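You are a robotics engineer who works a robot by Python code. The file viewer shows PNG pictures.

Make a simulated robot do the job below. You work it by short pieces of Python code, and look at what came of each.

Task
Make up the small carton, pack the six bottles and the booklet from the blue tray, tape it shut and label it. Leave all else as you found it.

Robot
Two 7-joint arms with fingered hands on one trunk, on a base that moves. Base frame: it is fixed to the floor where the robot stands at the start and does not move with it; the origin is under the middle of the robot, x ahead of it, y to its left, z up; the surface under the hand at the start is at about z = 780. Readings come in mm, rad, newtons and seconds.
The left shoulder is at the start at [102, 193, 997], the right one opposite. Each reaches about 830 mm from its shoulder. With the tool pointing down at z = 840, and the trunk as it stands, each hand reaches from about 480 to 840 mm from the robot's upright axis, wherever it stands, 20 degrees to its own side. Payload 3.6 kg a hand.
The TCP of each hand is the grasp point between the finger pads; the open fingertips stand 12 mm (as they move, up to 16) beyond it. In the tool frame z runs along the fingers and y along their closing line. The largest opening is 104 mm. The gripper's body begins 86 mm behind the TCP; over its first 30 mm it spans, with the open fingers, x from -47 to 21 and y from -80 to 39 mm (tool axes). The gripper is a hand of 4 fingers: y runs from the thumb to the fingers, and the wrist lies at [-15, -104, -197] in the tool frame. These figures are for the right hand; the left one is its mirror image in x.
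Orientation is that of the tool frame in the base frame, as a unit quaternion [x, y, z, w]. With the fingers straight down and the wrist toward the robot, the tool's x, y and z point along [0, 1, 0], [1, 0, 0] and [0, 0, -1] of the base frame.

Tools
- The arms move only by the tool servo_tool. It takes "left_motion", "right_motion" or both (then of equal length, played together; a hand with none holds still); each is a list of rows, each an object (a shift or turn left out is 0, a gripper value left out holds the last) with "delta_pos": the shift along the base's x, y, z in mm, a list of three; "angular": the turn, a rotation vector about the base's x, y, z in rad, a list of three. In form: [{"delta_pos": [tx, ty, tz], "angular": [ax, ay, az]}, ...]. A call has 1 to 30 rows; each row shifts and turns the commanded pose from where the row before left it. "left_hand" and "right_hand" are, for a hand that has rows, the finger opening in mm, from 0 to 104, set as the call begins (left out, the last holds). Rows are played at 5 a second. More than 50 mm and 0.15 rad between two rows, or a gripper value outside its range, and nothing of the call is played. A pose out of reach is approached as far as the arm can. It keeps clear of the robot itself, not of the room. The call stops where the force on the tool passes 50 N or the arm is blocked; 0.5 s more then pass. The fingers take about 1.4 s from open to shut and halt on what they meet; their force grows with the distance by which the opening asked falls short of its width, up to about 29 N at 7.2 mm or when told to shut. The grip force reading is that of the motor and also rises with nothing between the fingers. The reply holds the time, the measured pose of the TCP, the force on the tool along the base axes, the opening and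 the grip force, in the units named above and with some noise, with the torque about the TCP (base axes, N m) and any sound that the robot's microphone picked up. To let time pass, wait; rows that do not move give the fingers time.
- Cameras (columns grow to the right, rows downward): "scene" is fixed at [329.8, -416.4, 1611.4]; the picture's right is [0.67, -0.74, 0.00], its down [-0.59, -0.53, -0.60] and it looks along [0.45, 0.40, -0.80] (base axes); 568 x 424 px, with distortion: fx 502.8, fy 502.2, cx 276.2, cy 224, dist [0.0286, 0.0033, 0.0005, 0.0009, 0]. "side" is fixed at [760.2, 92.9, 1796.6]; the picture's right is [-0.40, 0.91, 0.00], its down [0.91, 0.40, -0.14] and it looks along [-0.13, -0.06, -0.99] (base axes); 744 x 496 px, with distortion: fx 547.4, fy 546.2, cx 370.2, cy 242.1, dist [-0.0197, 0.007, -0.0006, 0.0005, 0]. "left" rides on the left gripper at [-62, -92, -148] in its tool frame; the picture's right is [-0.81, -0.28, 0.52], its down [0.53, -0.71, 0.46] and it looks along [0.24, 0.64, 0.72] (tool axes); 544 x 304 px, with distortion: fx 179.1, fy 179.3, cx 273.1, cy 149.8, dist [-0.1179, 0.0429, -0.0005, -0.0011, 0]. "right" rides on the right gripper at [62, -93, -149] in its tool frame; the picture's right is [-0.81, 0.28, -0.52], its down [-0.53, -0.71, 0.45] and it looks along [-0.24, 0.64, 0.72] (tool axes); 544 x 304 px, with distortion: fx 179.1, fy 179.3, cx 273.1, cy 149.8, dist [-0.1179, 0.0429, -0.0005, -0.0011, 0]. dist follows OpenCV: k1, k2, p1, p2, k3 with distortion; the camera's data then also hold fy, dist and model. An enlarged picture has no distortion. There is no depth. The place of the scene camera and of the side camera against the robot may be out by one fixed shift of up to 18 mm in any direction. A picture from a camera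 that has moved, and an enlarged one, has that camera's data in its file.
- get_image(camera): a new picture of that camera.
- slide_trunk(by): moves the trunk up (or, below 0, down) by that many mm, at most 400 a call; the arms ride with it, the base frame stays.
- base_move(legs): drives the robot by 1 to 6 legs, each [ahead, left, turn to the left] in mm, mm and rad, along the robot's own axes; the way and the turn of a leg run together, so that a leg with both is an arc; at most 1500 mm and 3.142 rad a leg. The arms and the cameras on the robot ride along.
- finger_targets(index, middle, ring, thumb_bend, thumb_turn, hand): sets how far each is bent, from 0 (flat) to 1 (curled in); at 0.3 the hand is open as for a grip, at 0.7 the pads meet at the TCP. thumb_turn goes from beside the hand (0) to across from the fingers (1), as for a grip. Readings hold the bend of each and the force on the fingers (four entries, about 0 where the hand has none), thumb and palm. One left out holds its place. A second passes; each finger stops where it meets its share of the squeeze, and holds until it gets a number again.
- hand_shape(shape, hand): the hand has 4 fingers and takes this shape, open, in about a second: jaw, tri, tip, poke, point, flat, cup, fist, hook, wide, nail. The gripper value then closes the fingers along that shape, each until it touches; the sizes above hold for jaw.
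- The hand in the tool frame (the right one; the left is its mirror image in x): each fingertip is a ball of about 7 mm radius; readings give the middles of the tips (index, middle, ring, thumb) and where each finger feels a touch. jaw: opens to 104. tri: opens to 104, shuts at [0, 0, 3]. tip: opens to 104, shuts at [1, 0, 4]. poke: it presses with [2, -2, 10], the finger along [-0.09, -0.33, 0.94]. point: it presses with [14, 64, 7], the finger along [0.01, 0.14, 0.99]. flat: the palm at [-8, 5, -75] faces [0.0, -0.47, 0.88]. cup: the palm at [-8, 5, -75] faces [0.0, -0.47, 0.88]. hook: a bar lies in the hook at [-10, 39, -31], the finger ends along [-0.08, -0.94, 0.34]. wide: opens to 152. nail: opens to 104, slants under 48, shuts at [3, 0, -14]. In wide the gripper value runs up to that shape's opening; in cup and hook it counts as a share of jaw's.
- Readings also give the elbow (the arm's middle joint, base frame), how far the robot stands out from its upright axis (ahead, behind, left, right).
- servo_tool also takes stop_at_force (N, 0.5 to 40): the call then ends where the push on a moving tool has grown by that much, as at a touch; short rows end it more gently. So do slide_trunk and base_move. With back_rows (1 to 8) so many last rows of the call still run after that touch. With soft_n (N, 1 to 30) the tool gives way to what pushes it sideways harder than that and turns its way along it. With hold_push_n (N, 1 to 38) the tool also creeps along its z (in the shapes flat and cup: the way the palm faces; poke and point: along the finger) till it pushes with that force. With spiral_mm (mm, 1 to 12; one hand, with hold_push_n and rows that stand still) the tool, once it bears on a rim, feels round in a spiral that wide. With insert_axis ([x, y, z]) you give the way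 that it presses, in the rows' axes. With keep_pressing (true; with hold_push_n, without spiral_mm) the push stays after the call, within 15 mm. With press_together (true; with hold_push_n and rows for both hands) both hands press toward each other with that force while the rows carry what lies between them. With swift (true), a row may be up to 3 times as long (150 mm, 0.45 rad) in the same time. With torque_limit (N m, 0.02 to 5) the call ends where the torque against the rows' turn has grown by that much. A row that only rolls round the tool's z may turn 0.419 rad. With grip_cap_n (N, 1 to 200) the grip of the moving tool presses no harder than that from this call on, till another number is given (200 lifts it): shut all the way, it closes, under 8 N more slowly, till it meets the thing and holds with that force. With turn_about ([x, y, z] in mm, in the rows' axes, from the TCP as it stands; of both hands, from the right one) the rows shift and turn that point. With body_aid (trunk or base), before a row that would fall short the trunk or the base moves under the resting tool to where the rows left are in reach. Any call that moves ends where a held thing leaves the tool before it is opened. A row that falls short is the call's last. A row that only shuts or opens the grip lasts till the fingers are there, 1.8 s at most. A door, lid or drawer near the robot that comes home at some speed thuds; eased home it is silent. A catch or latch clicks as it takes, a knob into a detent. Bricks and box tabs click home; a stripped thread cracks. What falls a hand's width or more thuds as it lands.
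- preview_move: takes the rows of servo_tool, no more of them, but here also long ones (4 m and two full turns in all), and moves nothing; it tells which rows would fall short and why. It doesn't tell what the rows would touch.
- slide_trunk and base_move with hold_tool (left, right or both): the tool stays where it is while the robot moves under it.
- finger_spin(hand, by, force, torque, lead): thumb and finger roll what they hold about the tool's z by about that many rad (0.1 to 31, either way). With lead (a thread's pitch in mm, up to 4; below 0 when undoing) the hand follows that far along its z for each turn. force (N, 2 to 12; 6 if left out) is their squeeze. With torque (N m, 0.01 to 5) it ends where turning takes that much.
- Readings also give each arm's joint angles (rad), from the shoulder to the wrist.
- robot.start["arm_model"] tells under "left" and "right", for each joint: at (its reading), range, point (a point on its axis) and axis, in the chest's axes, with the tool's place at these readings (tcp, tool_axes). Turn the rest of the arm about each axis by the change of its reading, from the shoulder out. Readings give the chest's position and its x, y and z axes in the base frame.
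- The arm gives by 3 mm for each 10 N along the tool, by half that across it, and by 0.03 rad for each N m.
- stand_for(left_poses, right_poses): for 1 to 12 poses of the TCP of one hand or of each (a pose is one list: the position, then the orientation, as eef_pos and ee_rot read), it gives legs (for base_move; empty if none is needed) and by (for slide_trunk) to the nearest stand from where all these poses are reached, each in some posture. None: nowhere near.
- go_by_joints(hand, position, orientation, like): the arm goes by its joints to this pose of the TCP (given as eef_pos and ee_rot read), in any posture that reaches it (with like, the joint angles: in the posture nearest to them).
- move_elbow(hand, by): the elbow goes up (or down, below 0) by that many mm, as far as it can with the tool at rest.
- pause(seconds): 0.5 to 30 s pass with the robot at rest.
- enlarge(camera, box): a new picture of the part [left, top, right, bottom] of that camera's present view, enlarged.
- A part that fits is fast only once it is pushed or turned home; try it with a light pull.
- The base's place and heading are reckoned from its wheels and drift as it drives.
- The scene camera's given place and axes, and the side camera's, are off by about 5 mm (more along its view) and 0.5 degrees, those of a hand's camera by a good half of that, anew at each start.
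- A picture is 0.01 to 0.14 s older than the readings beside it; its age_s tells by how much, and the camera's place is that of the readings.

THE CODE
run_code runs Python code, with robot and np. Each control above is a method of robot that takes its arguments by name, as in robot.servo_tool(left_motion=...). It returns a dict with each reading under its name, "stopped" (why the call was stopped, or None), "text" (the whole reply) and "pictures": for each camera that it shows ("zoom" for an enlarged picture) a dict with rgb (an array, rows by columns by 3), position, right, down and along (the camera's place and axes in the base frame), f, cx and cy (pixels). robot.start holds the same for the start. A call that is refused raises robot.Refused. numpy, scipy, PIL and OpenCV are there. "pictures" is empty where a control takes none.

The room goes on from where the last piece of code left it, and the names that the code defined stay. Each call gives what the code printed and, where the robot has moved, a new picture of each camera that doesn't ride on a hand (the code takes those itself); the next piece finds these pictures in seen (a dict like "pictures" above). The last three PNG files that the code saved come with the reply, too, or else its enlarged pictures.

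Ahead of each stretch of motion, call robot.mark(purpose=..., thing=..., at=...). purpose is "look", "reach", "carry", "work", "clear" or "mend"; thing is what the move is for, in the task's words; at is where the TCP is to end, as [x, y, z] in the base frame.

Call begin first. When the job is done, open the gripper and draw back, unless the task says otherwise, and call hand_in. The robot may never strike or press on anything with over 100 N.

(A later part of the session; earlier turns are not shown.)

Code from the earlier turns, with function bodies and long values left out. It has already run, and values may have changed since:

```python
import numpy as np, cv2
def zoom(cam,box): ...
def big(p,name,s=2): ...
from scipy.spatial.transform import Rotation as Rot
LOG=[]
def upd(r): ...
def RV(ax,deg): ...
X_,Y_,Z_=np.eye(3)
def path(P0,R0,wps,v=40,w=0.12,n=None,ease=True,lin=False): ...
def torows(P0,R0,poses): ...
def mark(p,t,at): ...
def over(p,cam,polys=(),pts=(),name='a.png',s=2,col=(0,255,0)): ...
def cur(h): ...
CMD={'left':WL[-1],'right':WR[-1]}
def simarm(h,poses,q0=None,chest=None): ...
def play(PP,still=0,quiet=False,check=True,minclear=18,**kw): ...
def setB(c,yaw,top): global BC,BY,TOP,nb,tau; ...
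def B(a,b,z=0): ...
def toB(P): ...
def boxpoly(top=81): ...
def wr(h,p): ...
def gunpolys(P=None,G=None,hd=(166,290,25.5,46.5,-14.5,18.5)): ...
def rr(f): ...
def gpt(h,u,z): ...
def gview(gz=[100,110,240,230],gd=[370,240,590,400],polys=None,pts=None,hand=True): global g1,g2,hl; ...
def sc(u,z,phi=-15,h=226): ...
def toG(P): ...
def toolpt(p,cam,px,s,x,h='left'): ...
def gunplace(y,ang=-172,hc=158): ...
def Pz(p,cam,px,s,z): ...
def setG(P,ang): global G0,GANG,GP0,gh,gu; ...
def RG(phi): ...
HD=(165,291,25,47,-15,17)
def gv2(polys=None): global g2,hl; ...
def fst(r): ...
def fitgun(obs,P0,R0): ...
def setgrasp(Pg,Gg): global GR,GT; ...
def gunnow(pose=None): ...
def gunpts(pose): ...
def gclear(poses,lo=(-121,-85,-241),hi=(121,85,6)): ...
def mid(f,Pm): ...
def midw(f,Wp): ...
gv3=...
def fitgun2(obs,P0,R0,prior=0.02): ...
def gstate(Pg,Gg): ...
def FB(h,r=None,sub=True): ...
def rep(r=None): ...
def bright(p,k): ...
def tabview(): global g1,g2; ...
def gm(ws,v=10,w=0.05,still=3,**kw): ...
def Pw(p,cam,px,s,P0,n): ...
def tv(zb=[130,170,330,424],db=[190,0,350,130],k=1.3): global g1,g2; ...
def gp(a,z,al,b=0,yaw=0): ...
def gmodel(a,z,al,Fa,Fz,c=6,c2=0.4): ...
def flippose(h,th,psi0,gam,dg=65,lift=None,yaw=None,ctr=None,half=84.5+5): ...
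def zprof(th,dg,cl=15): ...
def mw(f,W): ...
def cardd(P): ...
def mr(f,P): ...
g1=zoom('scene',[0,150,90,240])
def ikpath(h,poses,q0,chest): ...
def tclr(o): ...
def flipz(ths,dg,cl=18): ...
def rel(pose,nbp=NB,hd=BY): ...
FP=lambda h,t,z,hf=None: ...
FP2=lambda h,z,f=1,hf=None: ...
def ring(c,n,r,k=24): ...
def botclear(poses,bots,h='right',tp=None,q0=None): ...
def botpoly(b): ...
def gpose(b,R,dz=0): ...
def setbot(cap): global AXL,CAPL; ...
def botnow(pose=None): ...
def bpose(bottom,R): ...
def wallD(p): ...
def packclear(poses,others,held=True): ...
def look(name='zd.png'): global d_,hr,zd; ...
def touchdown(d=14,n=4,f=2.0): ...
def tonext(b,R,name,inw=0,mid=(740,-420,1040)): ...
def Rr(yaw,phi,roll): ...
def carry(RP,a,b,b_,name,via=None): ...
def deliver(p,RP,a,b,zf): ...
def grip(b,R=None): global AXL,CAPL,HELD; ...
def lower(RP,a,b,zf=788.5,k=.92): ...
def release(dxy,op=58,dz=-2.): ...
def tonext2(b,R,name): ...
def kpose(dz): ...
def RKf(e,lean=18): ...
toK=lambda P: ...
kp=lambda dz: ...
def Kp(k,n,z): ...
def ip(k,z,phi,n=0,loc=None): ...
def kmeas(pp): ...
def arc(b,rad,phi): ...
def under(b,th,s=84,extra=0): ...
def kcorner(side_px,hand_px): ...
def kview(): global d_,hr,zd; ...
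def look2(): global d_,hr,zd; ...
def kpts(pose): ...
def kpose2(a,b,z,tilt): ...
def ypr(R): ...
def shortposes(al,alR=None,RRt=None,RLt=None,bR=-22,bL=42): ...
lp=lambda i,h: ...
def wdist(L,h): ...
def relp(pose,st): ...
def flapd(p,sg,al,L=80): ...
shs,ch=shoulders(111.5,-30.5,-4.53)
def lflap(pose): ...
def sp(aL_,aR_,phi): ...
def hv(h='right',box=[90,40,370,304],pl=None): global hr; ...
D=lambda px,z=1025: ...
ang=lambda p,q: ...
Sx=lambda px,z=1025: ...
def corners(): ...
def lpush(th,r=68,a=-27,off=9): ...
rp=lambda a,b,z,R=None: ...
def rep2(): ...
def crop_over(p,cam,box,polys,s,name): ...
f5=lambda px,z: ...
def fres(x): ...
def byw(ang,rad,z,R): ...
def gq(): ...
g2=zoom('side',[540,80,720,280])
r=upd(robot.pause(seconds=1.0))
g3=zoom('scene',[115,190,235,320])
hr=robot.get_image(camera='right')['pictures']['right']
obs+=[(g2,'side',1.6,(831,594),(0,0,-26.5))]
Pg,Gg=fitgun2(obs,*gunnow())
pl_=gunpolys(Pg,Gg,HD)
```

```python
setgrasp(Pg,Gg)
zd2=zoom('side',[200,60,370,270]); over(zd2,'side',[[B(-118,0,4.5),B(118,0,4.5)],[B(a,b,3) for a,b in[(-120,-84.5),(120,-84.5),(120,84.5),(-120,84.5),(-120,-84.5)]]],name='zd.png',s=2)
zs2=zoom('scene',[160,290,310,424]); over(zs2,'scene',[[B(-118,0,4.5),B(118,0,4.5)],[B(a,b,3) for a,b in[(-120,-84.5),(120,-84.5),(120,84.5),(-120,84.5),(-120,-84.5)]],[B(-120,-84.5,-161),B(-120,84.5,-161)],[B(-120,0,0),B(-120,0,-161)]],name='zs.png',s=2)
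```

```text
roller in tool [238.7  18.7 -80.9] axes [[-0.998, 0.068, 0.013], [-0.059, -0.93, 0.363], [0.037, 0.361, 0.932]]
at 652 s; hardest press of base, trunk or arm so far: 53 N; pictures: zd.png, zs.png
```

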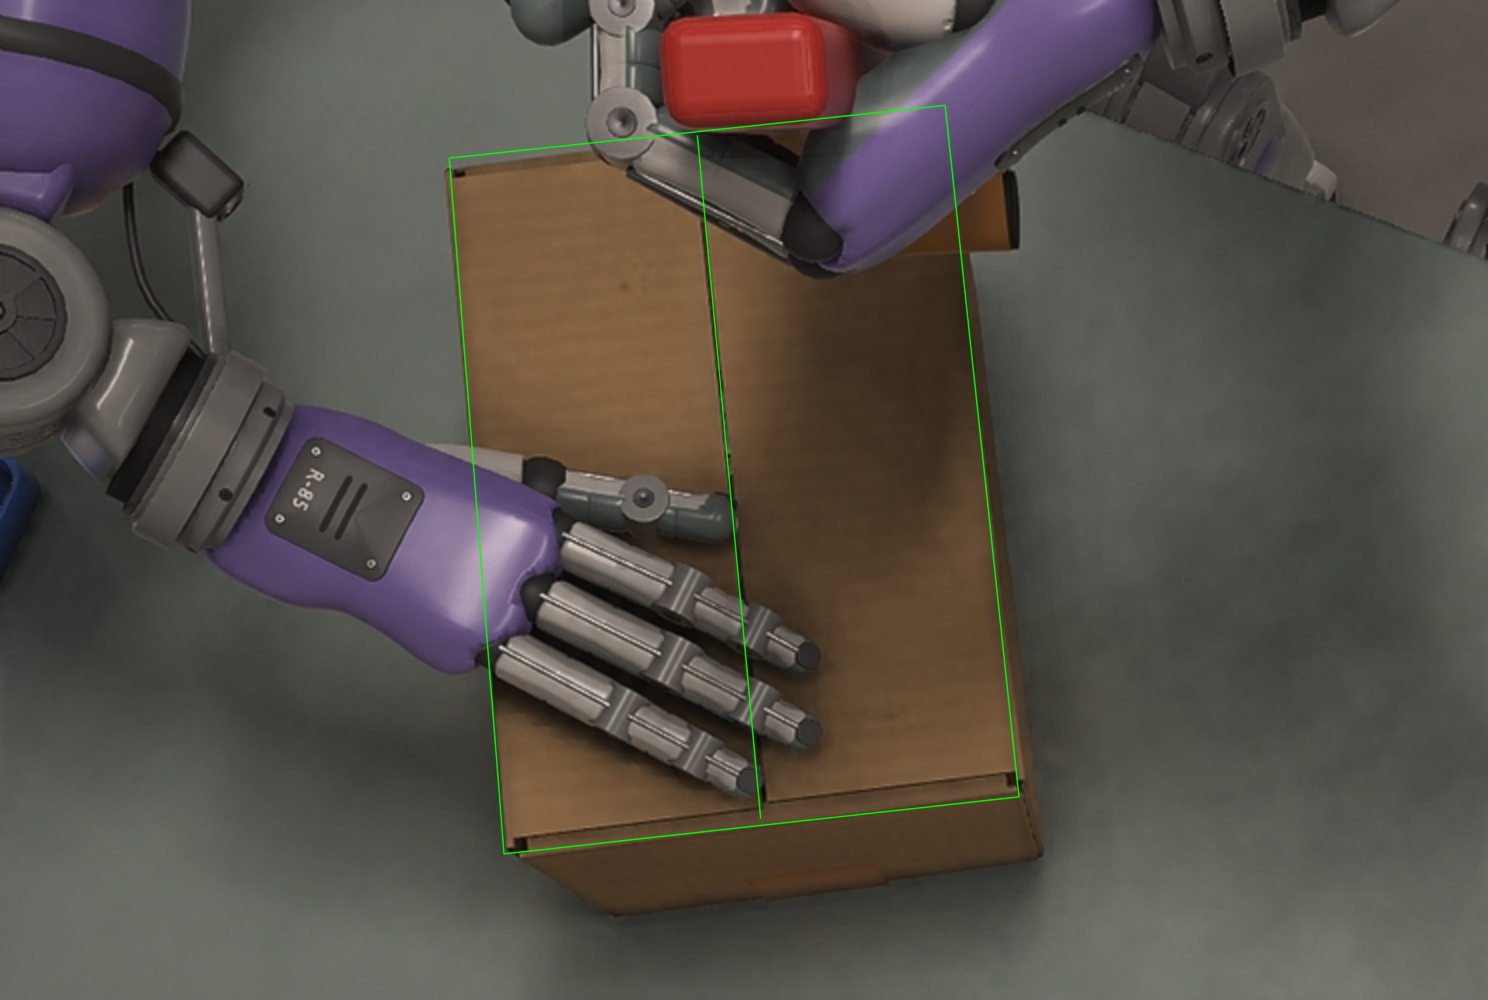

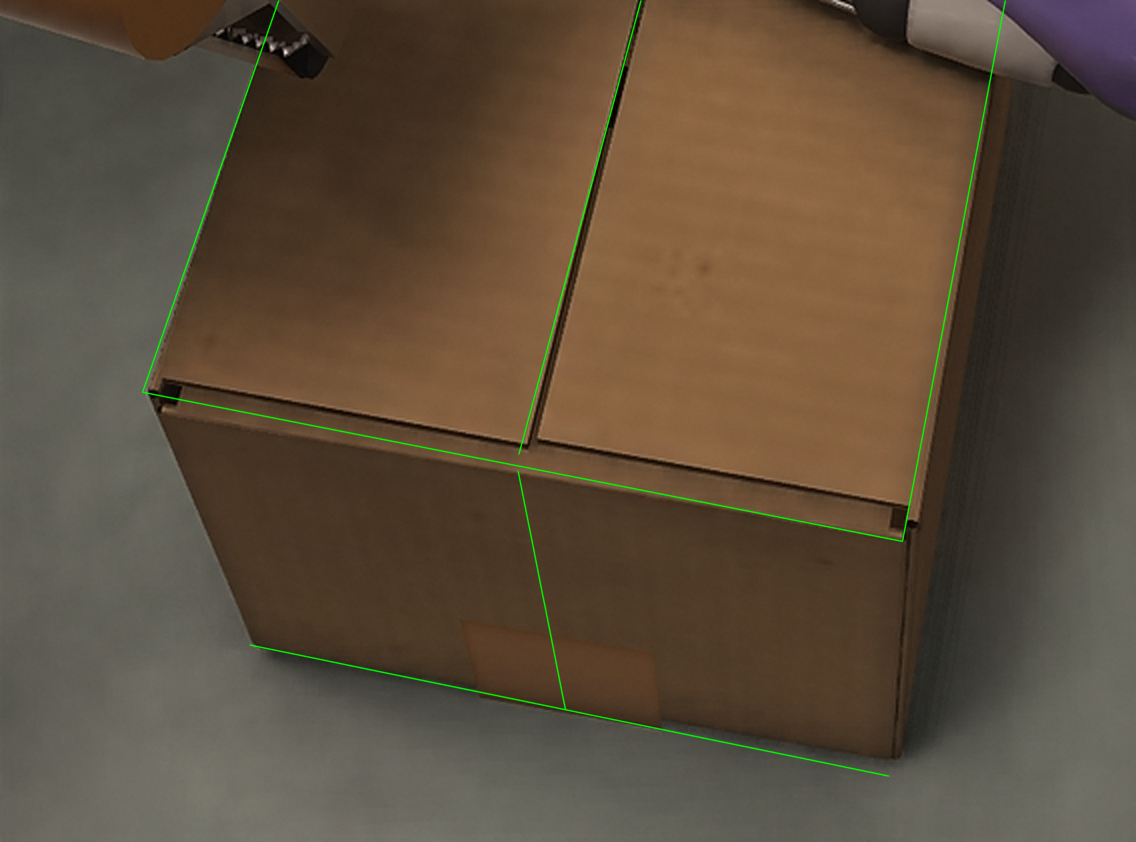

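```python
c=B(0.8,-0.2); setB(c[:2],BY+0.9,941)
GTo=np.array([241.3,33.3,-70.2]); GRo=Rot.from_rotvec([-2.4,38.9,174.2],degrees=True); to=RV(Z_,24).apply(X_); no=np.cross(Z_,to)
for i in range(92,116):
    L=LOG[i]; R=Rot.from_quat(L['left_ee_rot']); P=np.array(L['left_eef_pos'])+R.apply(GTo)-[595,-152,1021]; h=(R*GRo).as_matrix()[:,0]
    F=np.array(L.get('left_mean force',L['left_contact_force']))+[0,0,4.2]
    print(i,L['t'],np.round([P@to,P@no,P[2]],1),round(np.degrees(np.arctan2(h[2],h@to)),1),'F',np.round([F@to,F@no,F[2]],1),'T',round(np.array(L['left_wrist_torque'])@no,2),[l for l in L['text'].split('\n') if 'sound' in l or 'heard' in l or 'microphone' in l])
```

```text
92 288.4 [-148.3    7.2    4.3] 73.8 F [-0.3 -0.1 -0.3] T -0.15 []
93 290.7 [-149.5   -5.9  -55.2] 77.1 F [-0.1 -0.2  0.2] T -0.06 []
94 292.8 [-138.6   -4.6  -56. ] 76.7 F [-2.   0.2  0.4] T 0.36 []
95 293.4 [-138.5   -4.3  -55.9] 76.7 F [-2.1 -0.2 -0.2] T 0.38 []
96 294.9 [-135.9   -4.5  -56. ] 76.3 F [-3.5  0.1  1. ] T 0.51 []
97 296.8 [-136.    -5.   -38.8] 76.2 F [-2.9  0.1  0.1] T 0.64 []
98 299.3 [-136.    -7.2   -3.5] 76.2 F [-3.1  0.2 -0.3] T 0.67 []
99 301.0 [-135.4   -8.3  -55.6] 76.1 F [-4.4  1.2  2.2] T 0.68 []
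100 302.9 [-131.1  -10.5  -56.2] 75.4 F [-6.  -0.2  1.6] T 1.0 []
101 305.3 [-128.6   -8.   -59.9] 90.8 F [-3.4 -0.1  0.3] T 0.77 ['heard: rip']
102 307.4 [-123.    -7.8  -38.7] 88.7 F [-4.2  0.3 -0.3] T 1.05 []
103 309.7 [-123.6   -7.5   -7.5] 84.5 F [-4.4 -0.3 -0. ] T 1.05 ['heard: rip']
104 313.0 [-113.    -6.4    7.6] 76.4 F [-4.4  0.2  5.4] T 0.95 ['heard: rip']
105 315.7 [-69.9  -5.7  12.8] 73.1 F [-0.6 -0.1 10.6] T 0.27 ['heard: rip']
106 317.8 [-21.9  -8.7  11.3] 71.2 F [-1.7  1.   7.3] T 0.14 ['heard: rip']
107 320.7 [-21.3 -10.1  11.4] 71.4 F [-0.1 -0.7  8.2] T 0.07 ['heard: rip']
108 324.2 [99.6 -7.7 11.6] 63.9 F [0.1 0.5 6.8] T 0.25 ['heard: rip, rip']
109 328.7 [100.1 -17.5  11.3] 63.6 F [-0.5 -0.3  6.6] T 0.38 ['heard: rip, rip']
110 331.8 [110.  -20.    7.6] 39.5 F [0.5 0.  6.2] T 0.46 []
111 334.5 [117.4 -21.8   6.7] 28.7 F [0.1 0.2 0.3] T -0.42 []
112 336.4 [113.1 -19.3  -6. ] 29.4 F [ 5.6 -0.2  2. ] T -1.0 ['heard: rip']
113 338.7 [114.1 -24.2 -48.6] 29.2 F [ 3.4 -0.3  1.2] T -0.85 ['heard: rip']
114 341.8 [110.5 -21.7 -49.4] 47.6 F [ 4.5 -0.1 -0.3] T -1.18 ['heard: snap']
115 348.3 [ 154.6  518.1 -167. ] 178.8 F [-0.   0.2  0. ] T 0.42 []
at 652 s; hardest press of base, trunk or arm so far: 53 N; pictures: none, as the robot has not moved
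```

```python
CMD.pop('left',None); rep()
WA=[gp(-122,48,72,b=15),gp(-150,8,80),gp(-146,-55,86)]
pa=path(*cur('left'),WA,v=30,w=0.08); print(len(pa),gclear(pa,(-121,-85,-161),(121,85,6)))
TP=[(-100,-55,90),(-107,1,85),(-113,6.5,82),(-88,11,77),(-15,10,72),(114,9,64),(120.5,7,54),(124,6,40),(127,8,31),(122,9,28),(121,-44,28),(116,-44,46),(150,-32,46)]
pt=path(*pa[-1],[gp(*x) for x in TP],v=40,w=0.12,lin=True)
o=simarm('left',pa+pt)
for (P,R),x in list(zip(pa+pt,o))[::2]: print(toB(gunnow((P,R))[0]).round(0),wr('left',(P,R)).round(0),round(np.linalg.norm(wr('left',(P,R))-shs['left'])),x[0].round(2),x[1][3].round(0),round(x[2],1))
al=pa+pt; print(robot.preview_move(left_motion=torows(*cur('left'),[al[i] for i in np.round(np.linspace(0,len(al)-1,30)).astype(int)]))['text'])
```

```text
L [-0.3 -0.1 -0.1] T_nb -0.17 ff [3.3, 42.5, 24.0, 0.1, 37.0, 34.0] | R [-0.4 -0.4 15.1] | roller B [-54.1  78.6  68.9] alpha 66.6 axis yaw -6.2 axis tilt -2.6
10 [(49, 216), (45, 212), (39, 206), (31, 198), (23, 188), (19, 174), (17, 155), (18, 131), (16, 106), (13, 94)]
[-64.  68.  68.] [ 437.   17. 1244.] 290 [ 1.8  0.5 -0.9  2.3  0.6 -1.2  2.8] [ 487.  256. 1089.] 0.0
[-101.   31.   57.] [ 402.  -38. 1230.] 291 [ 1.8  0.3 -1.   2.3  0.3 -1.4  2.9] [ 502.  193. 1088.] 0.0
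[-133.    8.   38.] [ 366.  -84. 1208.] 297 [ 1.8  0.1 -1.2  2.3  0.1 -1.5  2.9] [ 504.  140. 1088.] 0.0
[-150.   -0.    5.] [ 336. -111. 1171.] 301 [ 1.8  0.  -1.4  2.3 -0.1 -1.6  2.9] [ 500.  109. 1080.] 0.0
[-148.   -0.  -43.] [ 322. -120. 1117.] 304 [ 1.8  0.  -1.5  2.3 -0.2 -1.6  3. ] [ 493.  106. 1059.] 0.0
[-113.   -0.  -55.] [ 340. -109. 1101.] 304 [ 1.8  0.1 -1.6  2.3 -0.3 -1.5  3. ] [ 497.  131. 1061.] 0.0
[-110.   -0.    3.] [ 360.  -97. 1166.] 299 [ 1.9  0.1 -1.4  2.3 -0.1 -1.5  2.9] [ 505.  142. 1092.] 0.0
[-71.  -0.  11.] [ 419.  -61. 1179.] 309 [ 1.8  0.3 -1.3  2.3  0.1 -1.3  3. ] [ 501.  201. 1087.] 0.0
[-11.  -0.  10.] [ 484.  -22. 1180.] 336 [ 1.8  0.5 -1.2  2.2  0.2 -1.   3. ] [ 488.  253. 1087.] 0.0
[50. -0.  9.] [ 549.   18. 1180.] 377 [ 1.8  0.6 -1.2  2.   0.3 -0.7  2.9] [ 477.  285. 1095.] 0.0
[111.   0.   9.] [ 615.   58. 1179.] 427 [ 1.9  0.7 -1.2  1.8  0.5 -0.5  2.8] [ 472.  301. 1113.] 0.0
[121.  -0.   6.] [ 666.   89. 1166.] 471 [ 2.   0.7 -1.4  1.5  0.9 -0.3  2.8] [ 473.  303. 1135.] 0.2
[124.  -0.   6.] [ 711.  116. 1145.] 513 [ 1.9  0.6 -1.3  1.3  1.6 -0.3  2.1] [ 479.  288. 1116.] 0.1
[122.  -0. -11.] [ 737.  131. 1105.] 539 [ 1.8  0.5 -1.2  1.1  1.9 -0.4  1.9] [ 482.  268. 1085.] 0.0
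[117.   0. -46.] [ 711.  116. 1088.] 517 [ 1.8  0.6 -1.3  1.3  1.8 -0.2  2. ] [ 475.  284. 1087.] 0.0
[134.   0. -38.] [ 694.  106. 1116.] 498 [ 2.   0.6 -1.5  1.4  1.2 -0.1  2.5] [ 476.  297. 1129.] 0.0
every row is in reach
left fingertips at the last pose, as now bent (base frame): [[831.0, -23.0, 1126.0], [822.0, -11.0, 1108.0], [809.0, -14.0, 1100.0], [845.0, -53.0, 1111.0]]
at 652 s; hardest press of base, trunk or arm so far: 53 N; pictures: scene, side
```

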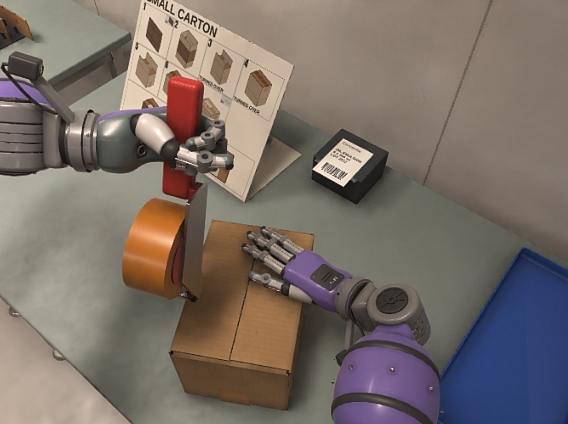

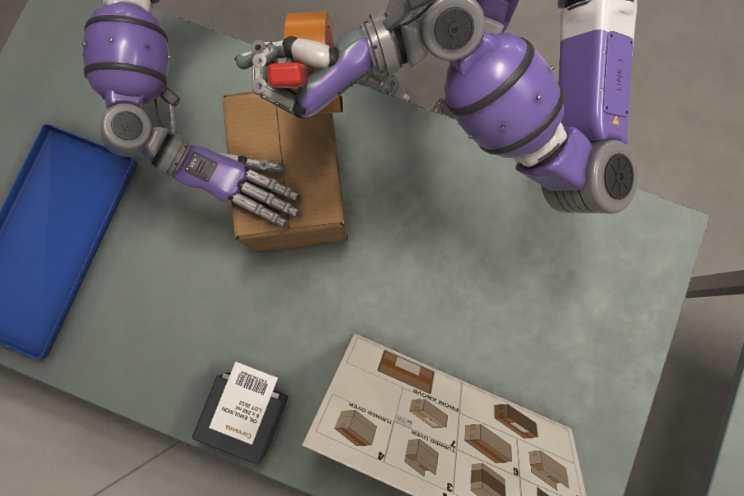

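```python
mark('carry','tape gun',gp(-132,-55,87)[0])
r=play({'left':pa},still=1); rep(); print(np.round(r['left_joint angles'],2),r['left_elbow'])
gv3(zb=[100,200,300,424],db=[200,0,380,140])
```

```text
t 654.9 stopped: None
l pos [ 455.6 -294.9 1127.8] F [ 0.4 -0.6 -4.1] T [-0.2, -0.13, -0.01] gap 22.1 grip 69.1 ff [5.1, 44.8, 24.4, 0.0, 32.9, 30.9]
   left_touch [[-10.1, 19.5, -51.0], [8.1, -8.8, -50.7], [28.7, 15.8, -51.8], [0.3, -15.7, -66.0]]
   right_touch [[11.9, 94.5, -19.8], [-10.6, 103.8, -15.7], [-33.3, 95.3, -18.4], None]
L [ 0.  -0.7  0.1] T_nb -0.01 ff [5.1, 44.8, 24.4, 0.0, 32.9, 30.9] | R [ 0.1  0.1 15.3] | roller B [-146.8    1.7  -54.6] alpha 86.0 axis yaw -0.3 axis tilt -0.1
[ 1.5 -0.  -1.4  2.3 -0.4 -1.5  2.7] [452.8, 102.4, 977.2]
at 655 s; hardest press of base, trunk or arm so far: 53 N; pictures: scene, side, g1.png, g2.png
```

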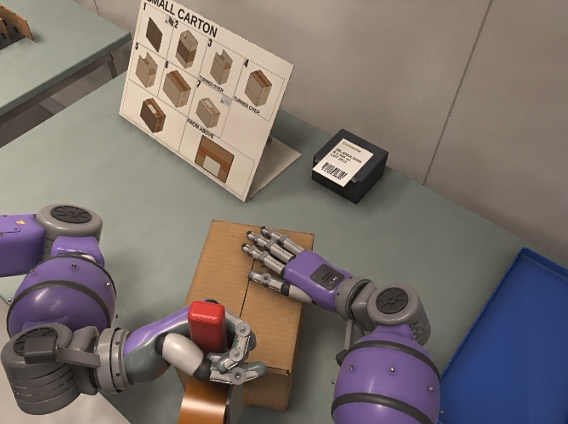

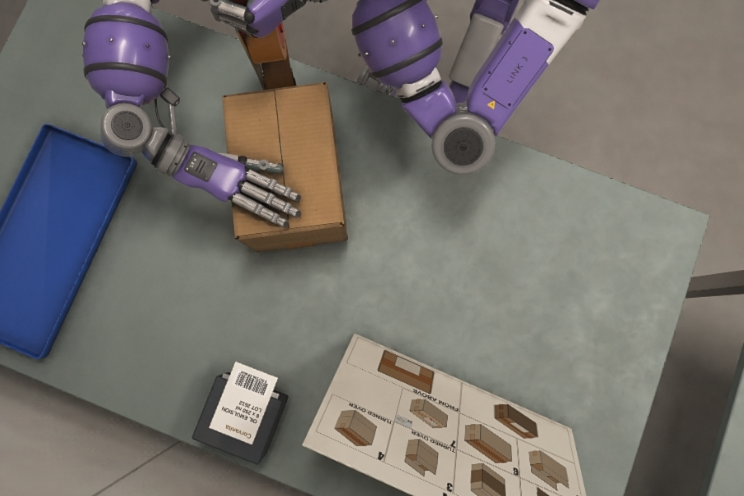

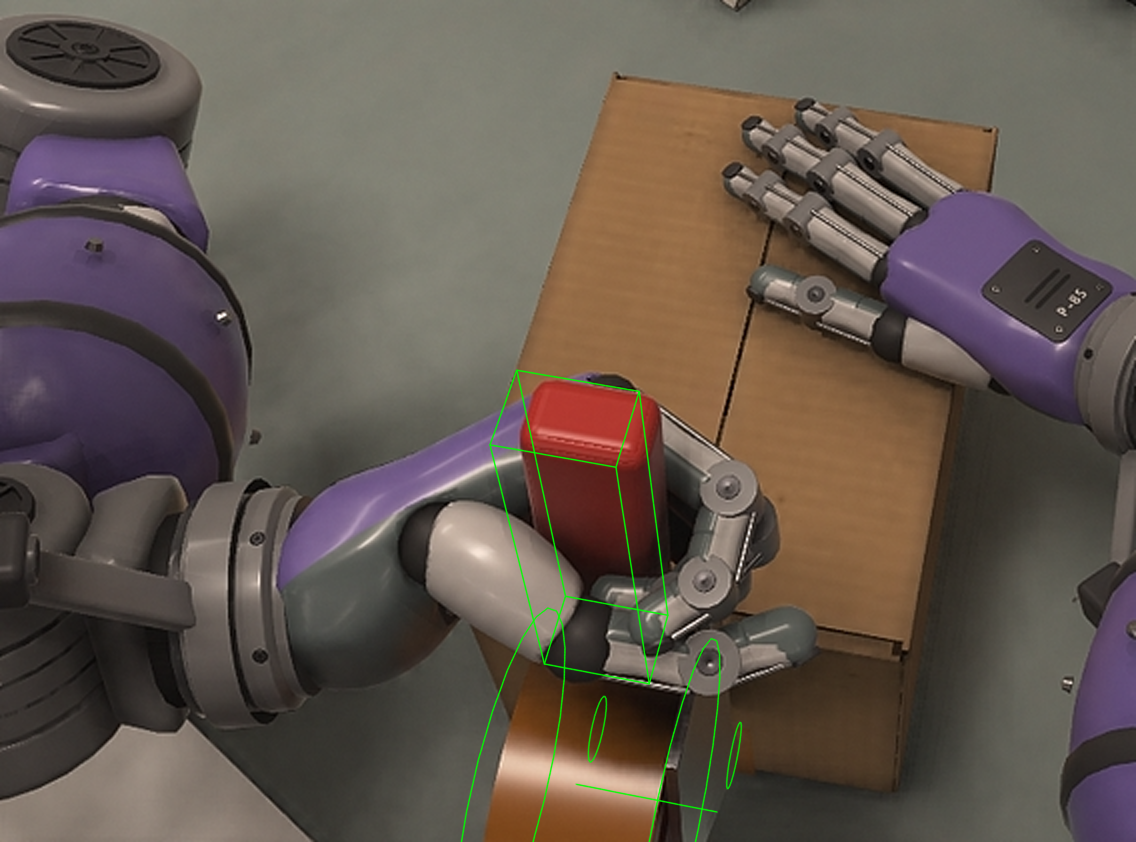

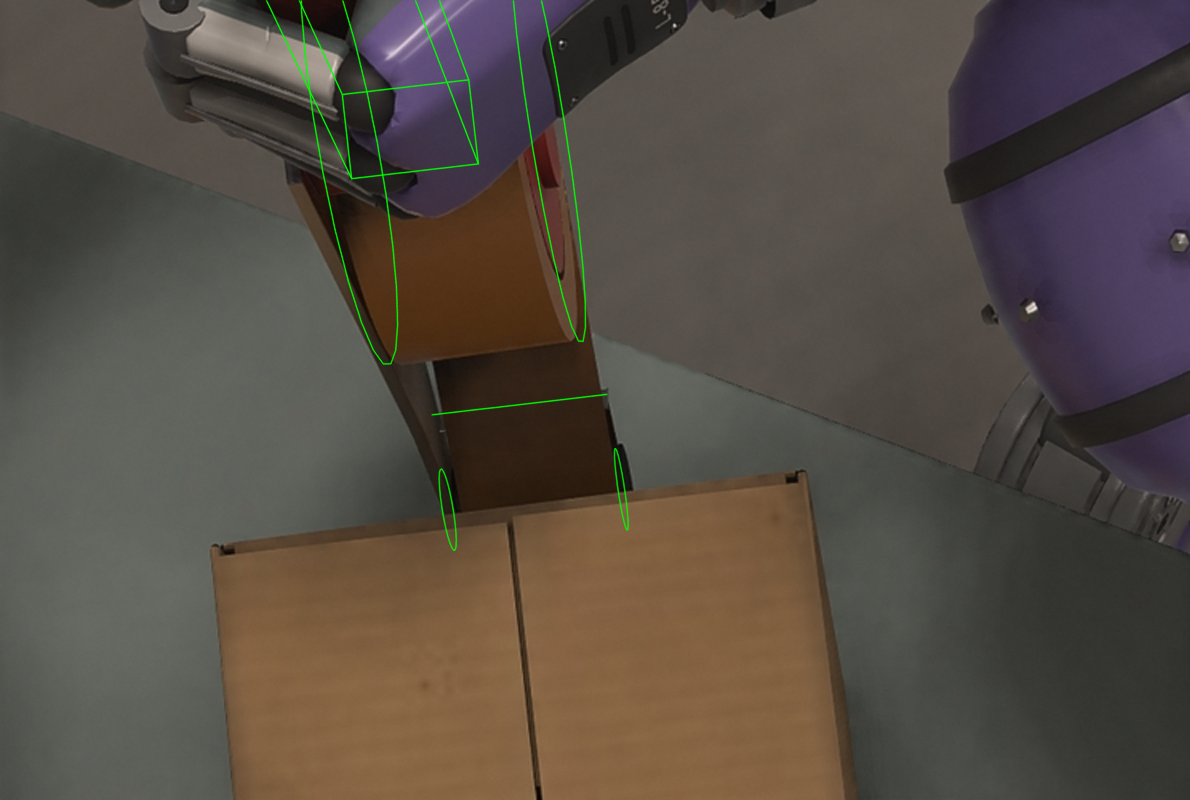

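```python
def snd(r): return [l for l in r['text'].split('\n') if 'heard' in l]
CMD.pop('left',None)
mark('work','tape on the top seam',gp(-105,-55,89)[0])
r=gm([(-132,-55,87,-2),(-114,-55,88,-2)],v=7,still=2); print(snd(r))
```

```text
L [-3.6 -0.3 -0.2] T_nb 0.79 ff [11.4, 48.8, 19.3, 0.1, 33.0, 31.2] | R [ 0.3  0.5 15. ] | roller B [-122.2   -2.3  -54.4] alpha 86.6 axis yaw 0.3 axis tilt 0.2
[]
at 657 s; hardest press of base, trunk or arm so far: 53 N; pictures: scene, side
```

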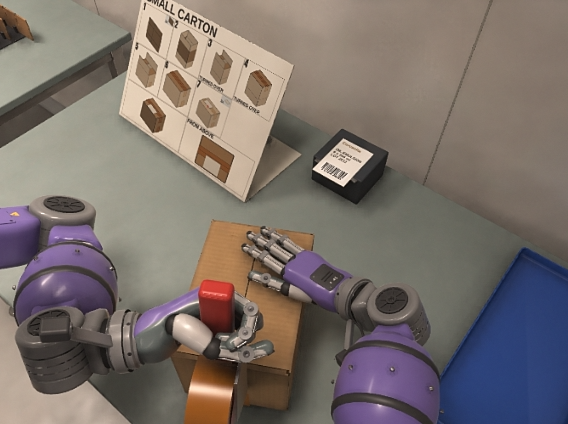

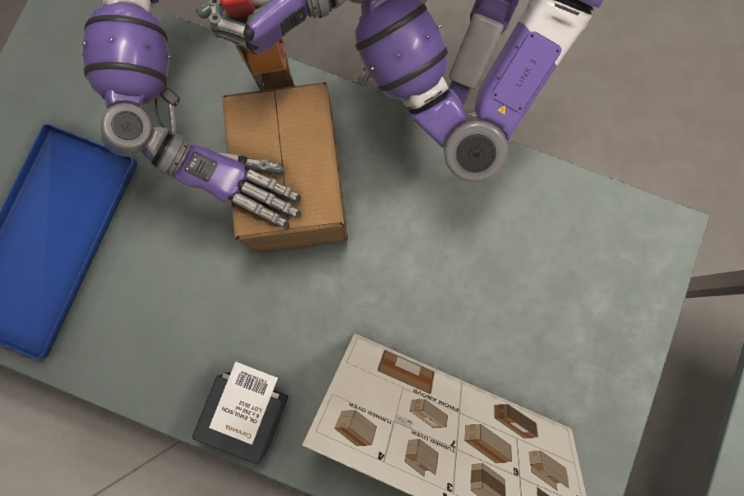

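```python
r=gm([(-99,-55,92,-2)],v=7,w=0.03,still=2); print(snd(r))
if -FB('left')[0]<9:
    r=gm([(-102,-35,91,-2)],v=7,w=0.03,still=2); print(snd(r))
gv3(zb=[100,200,300,424],db=[200,0,380,140])
```

```text
L [-5.8 -0.1  0.5] T_nb 1.32 ff [18.3, 52.7, 17.3, 0.0, 36.1, 32.0] | R [ 0.4  0.4 16.3] | roller B [-112.    -3.8  -57. ] alpha 89.4 axis yaw 0.3 axis tilt 0.4
    heard rip
['heard: rip']
L [-4.8 -0.1 -0.1] T_nb 1.13 ff [17.7, 51.1, 16.9, 0.0, 36.1, 30.8] | R [ 0.1 -0.1 15.1] | roller B [-112.9   -1.5  -38.1] alpha 88.8 axis yaw 0.3 axis tilt 0.3
[]
at 660 s; hardest press of base, trunk or arm so far: 53 N; pictures: scene, side, g1.png, g2.png
```

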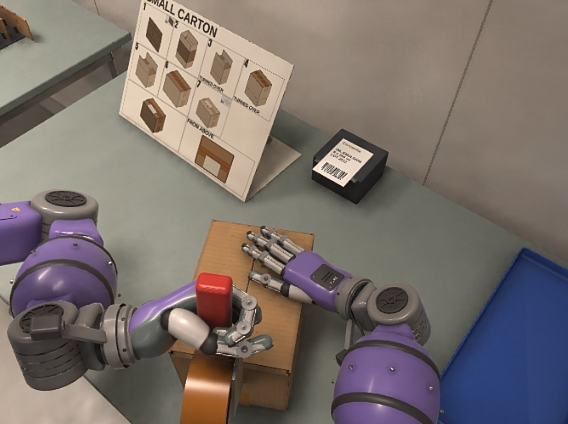

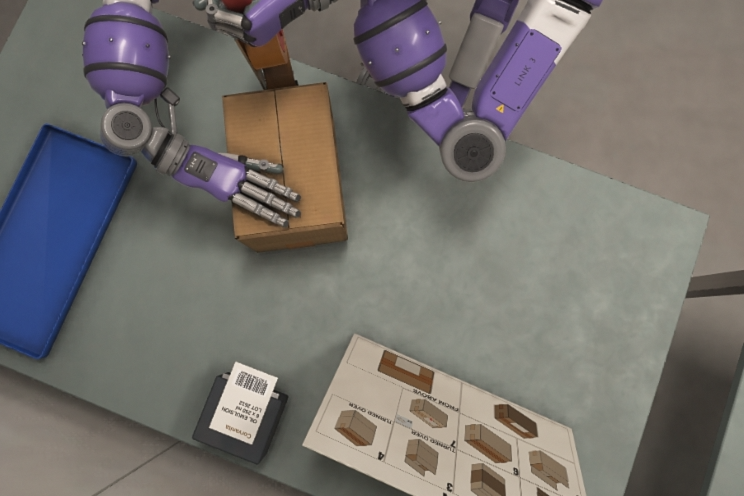

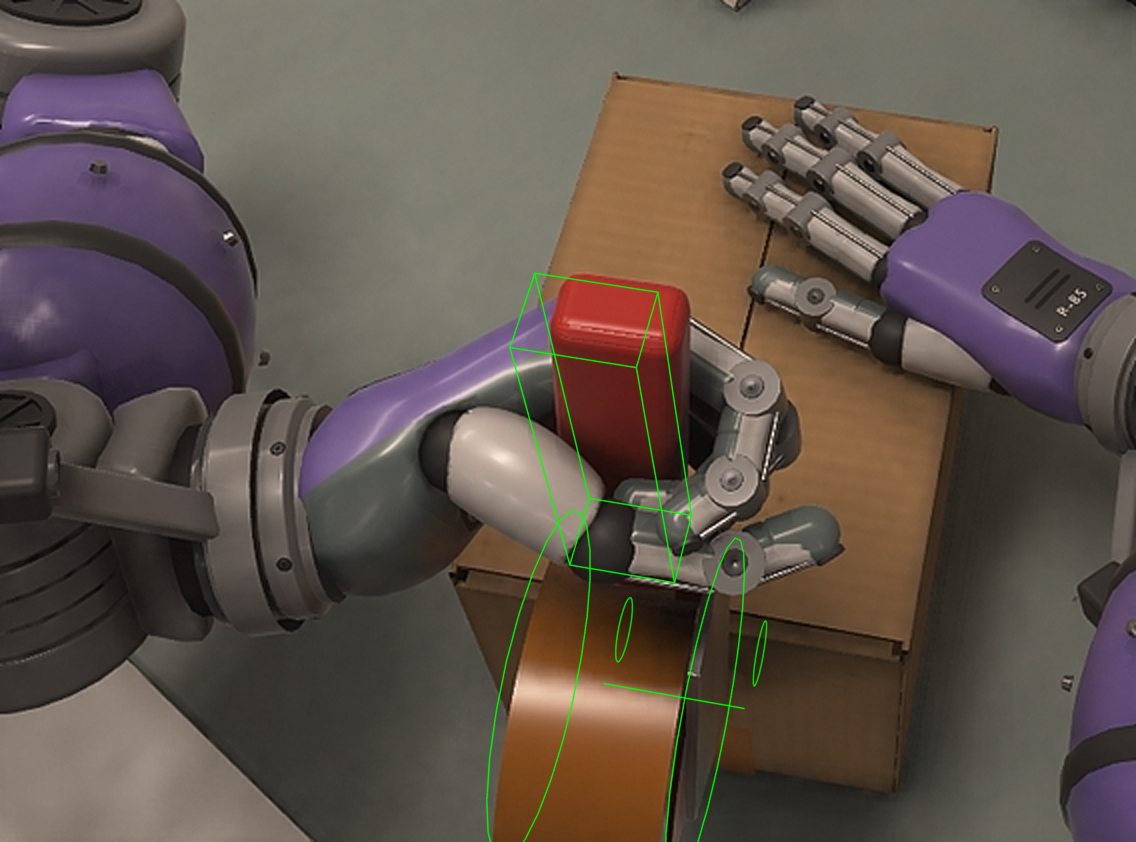

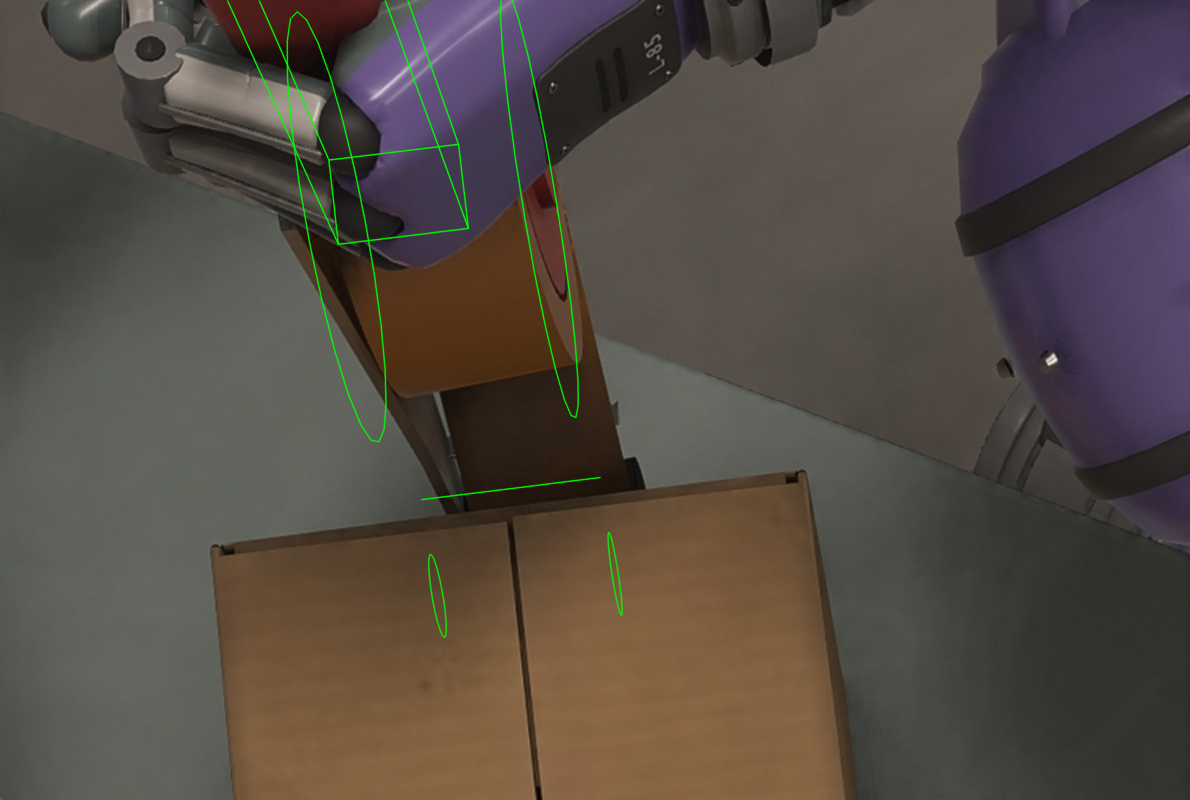

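```python
for x in [(-132,0,86,-5,0),(-128.5,10,83,-4,4),(-120,14,80,-1.5,7),(-110,16.5,78,-0.5,8),(-60,16.5,74,0,8)]: print(x,gmodel(*x))
r=gm([(-104,-15,88,-5),(-105,0,86,-7),(-109,4,84,-7.5),(-112,6.5,82,-8),(-106,8,80,-8),(-88,10.5,77,-8)],v=5,w=0.03,still=2); print(snd(r))
gv3(zb=[100,200,300,424],db=[200,0,380,140])
g3=zoom('scene',[170,320,300,424]); big(bright(g3,1.5),'g3.png',1.6)
```

```text
(-132, 0, 86, -5, 0) [-104.    -1.8]
(-128.5, 10, 83, -4, 4) [-104.6    5.7]
(-120, 14, 80, -1.5, 7) [-107.7    9.1]
(-110, 16.5, 78, -0.5, 8) [-101.5   11.5]
(-60, 16.5, 74, 0, 8) [-52.4  11.1]
L [-1.3 -0.3 10.4] T_nb 0.33 ff [14.4, 45.4, 18.7, 0.1, 33.4, 28.6] | R [-0.4 -0.9 15. ] | roller B [-90.   -2.9  15. ] alpha 76.6 axis yaw 0.1 axis tilt -0.4
    heard rip, rip
['heard: rip, rip']
at 666 s; hardest press of base, trunk or arm so far: 53 N; pictures: scene, side, g1.png, g2.png, g3.png
```

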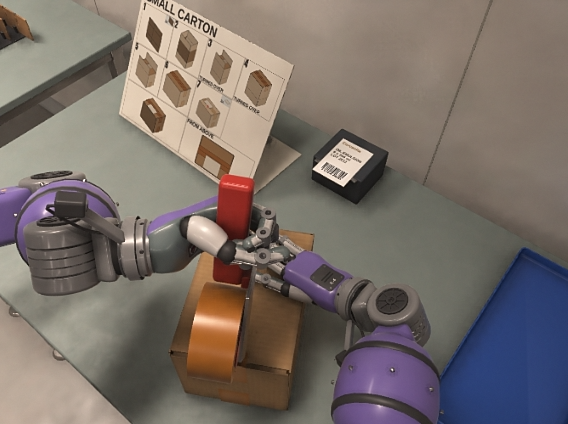

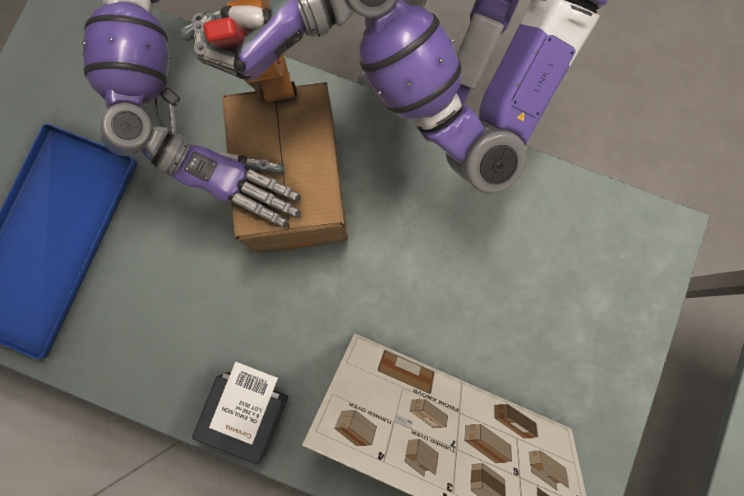

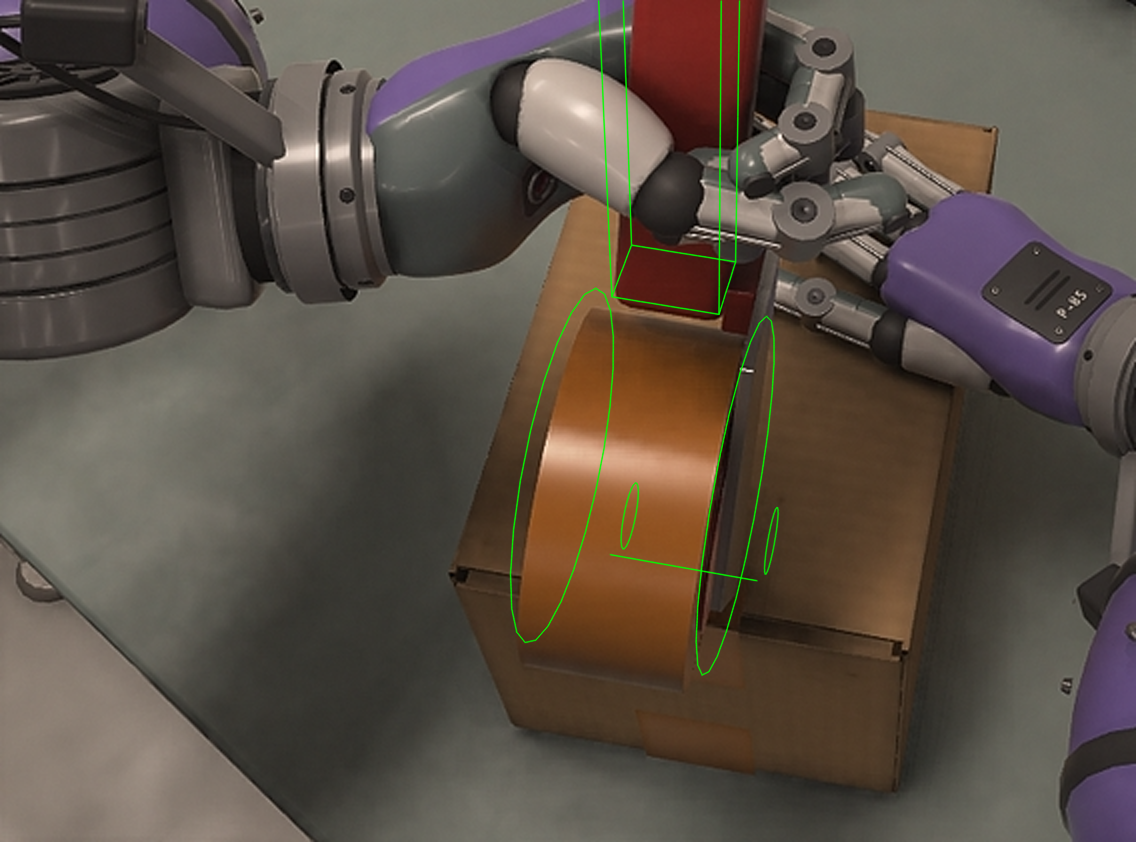

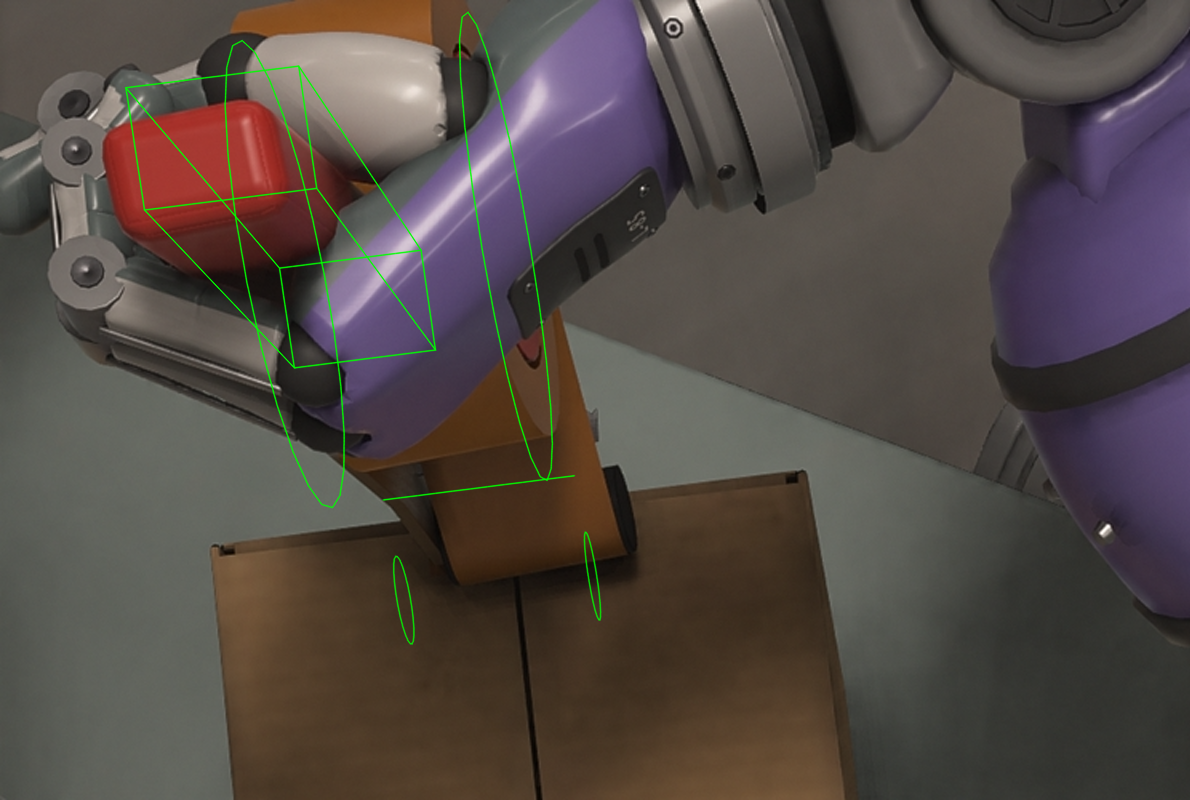

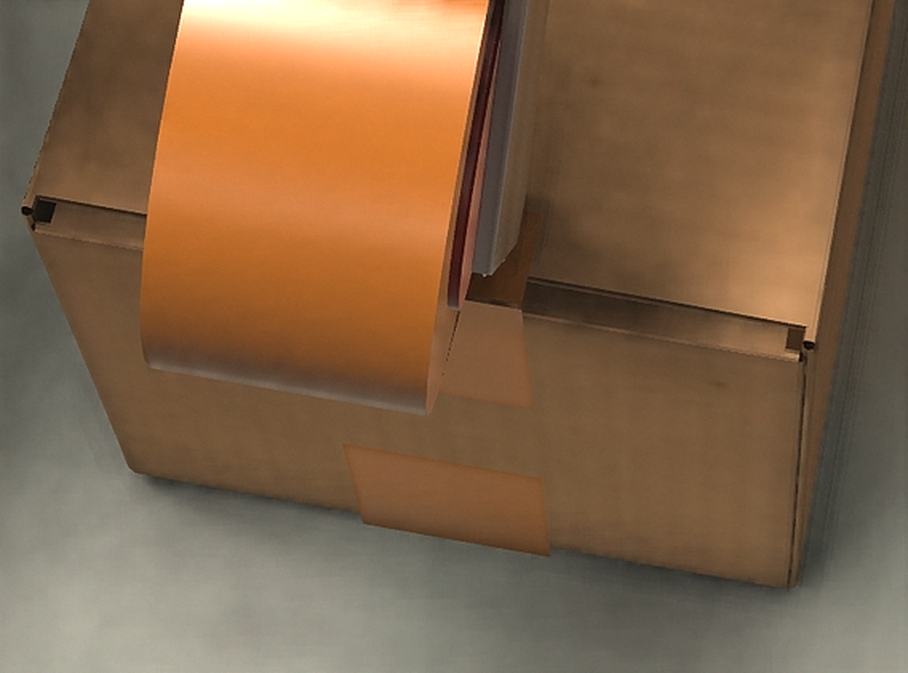

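```python
r=gm([(-72,11,75.5,-9,-4.5),(-40,11,73.5,-10,-5.5),(-10,11,72,-10,-5.5)],v=8,w=0.03,still=2); print(snd(r))
gv3(zb=[100,180,320,424],db=[200,20,380,200])
```

```text
L [-0.8 -0.   6.8] T_nb 0.2 ff [14.3, 42.4, 19.4, 0.0, 31.2, 26.9] | R [-0.2  0.4 15.4] | roller B [-11.3  -6.   12.6] alpha 72.0 axis yaw -5.4 axis tilt -0.5
    heard rip, rip
['heard: rip, rip']
at 669 s; hardest press of base, trunk or arm so far: 53 N; pictures: scene, side, g1.png, g2.png
```

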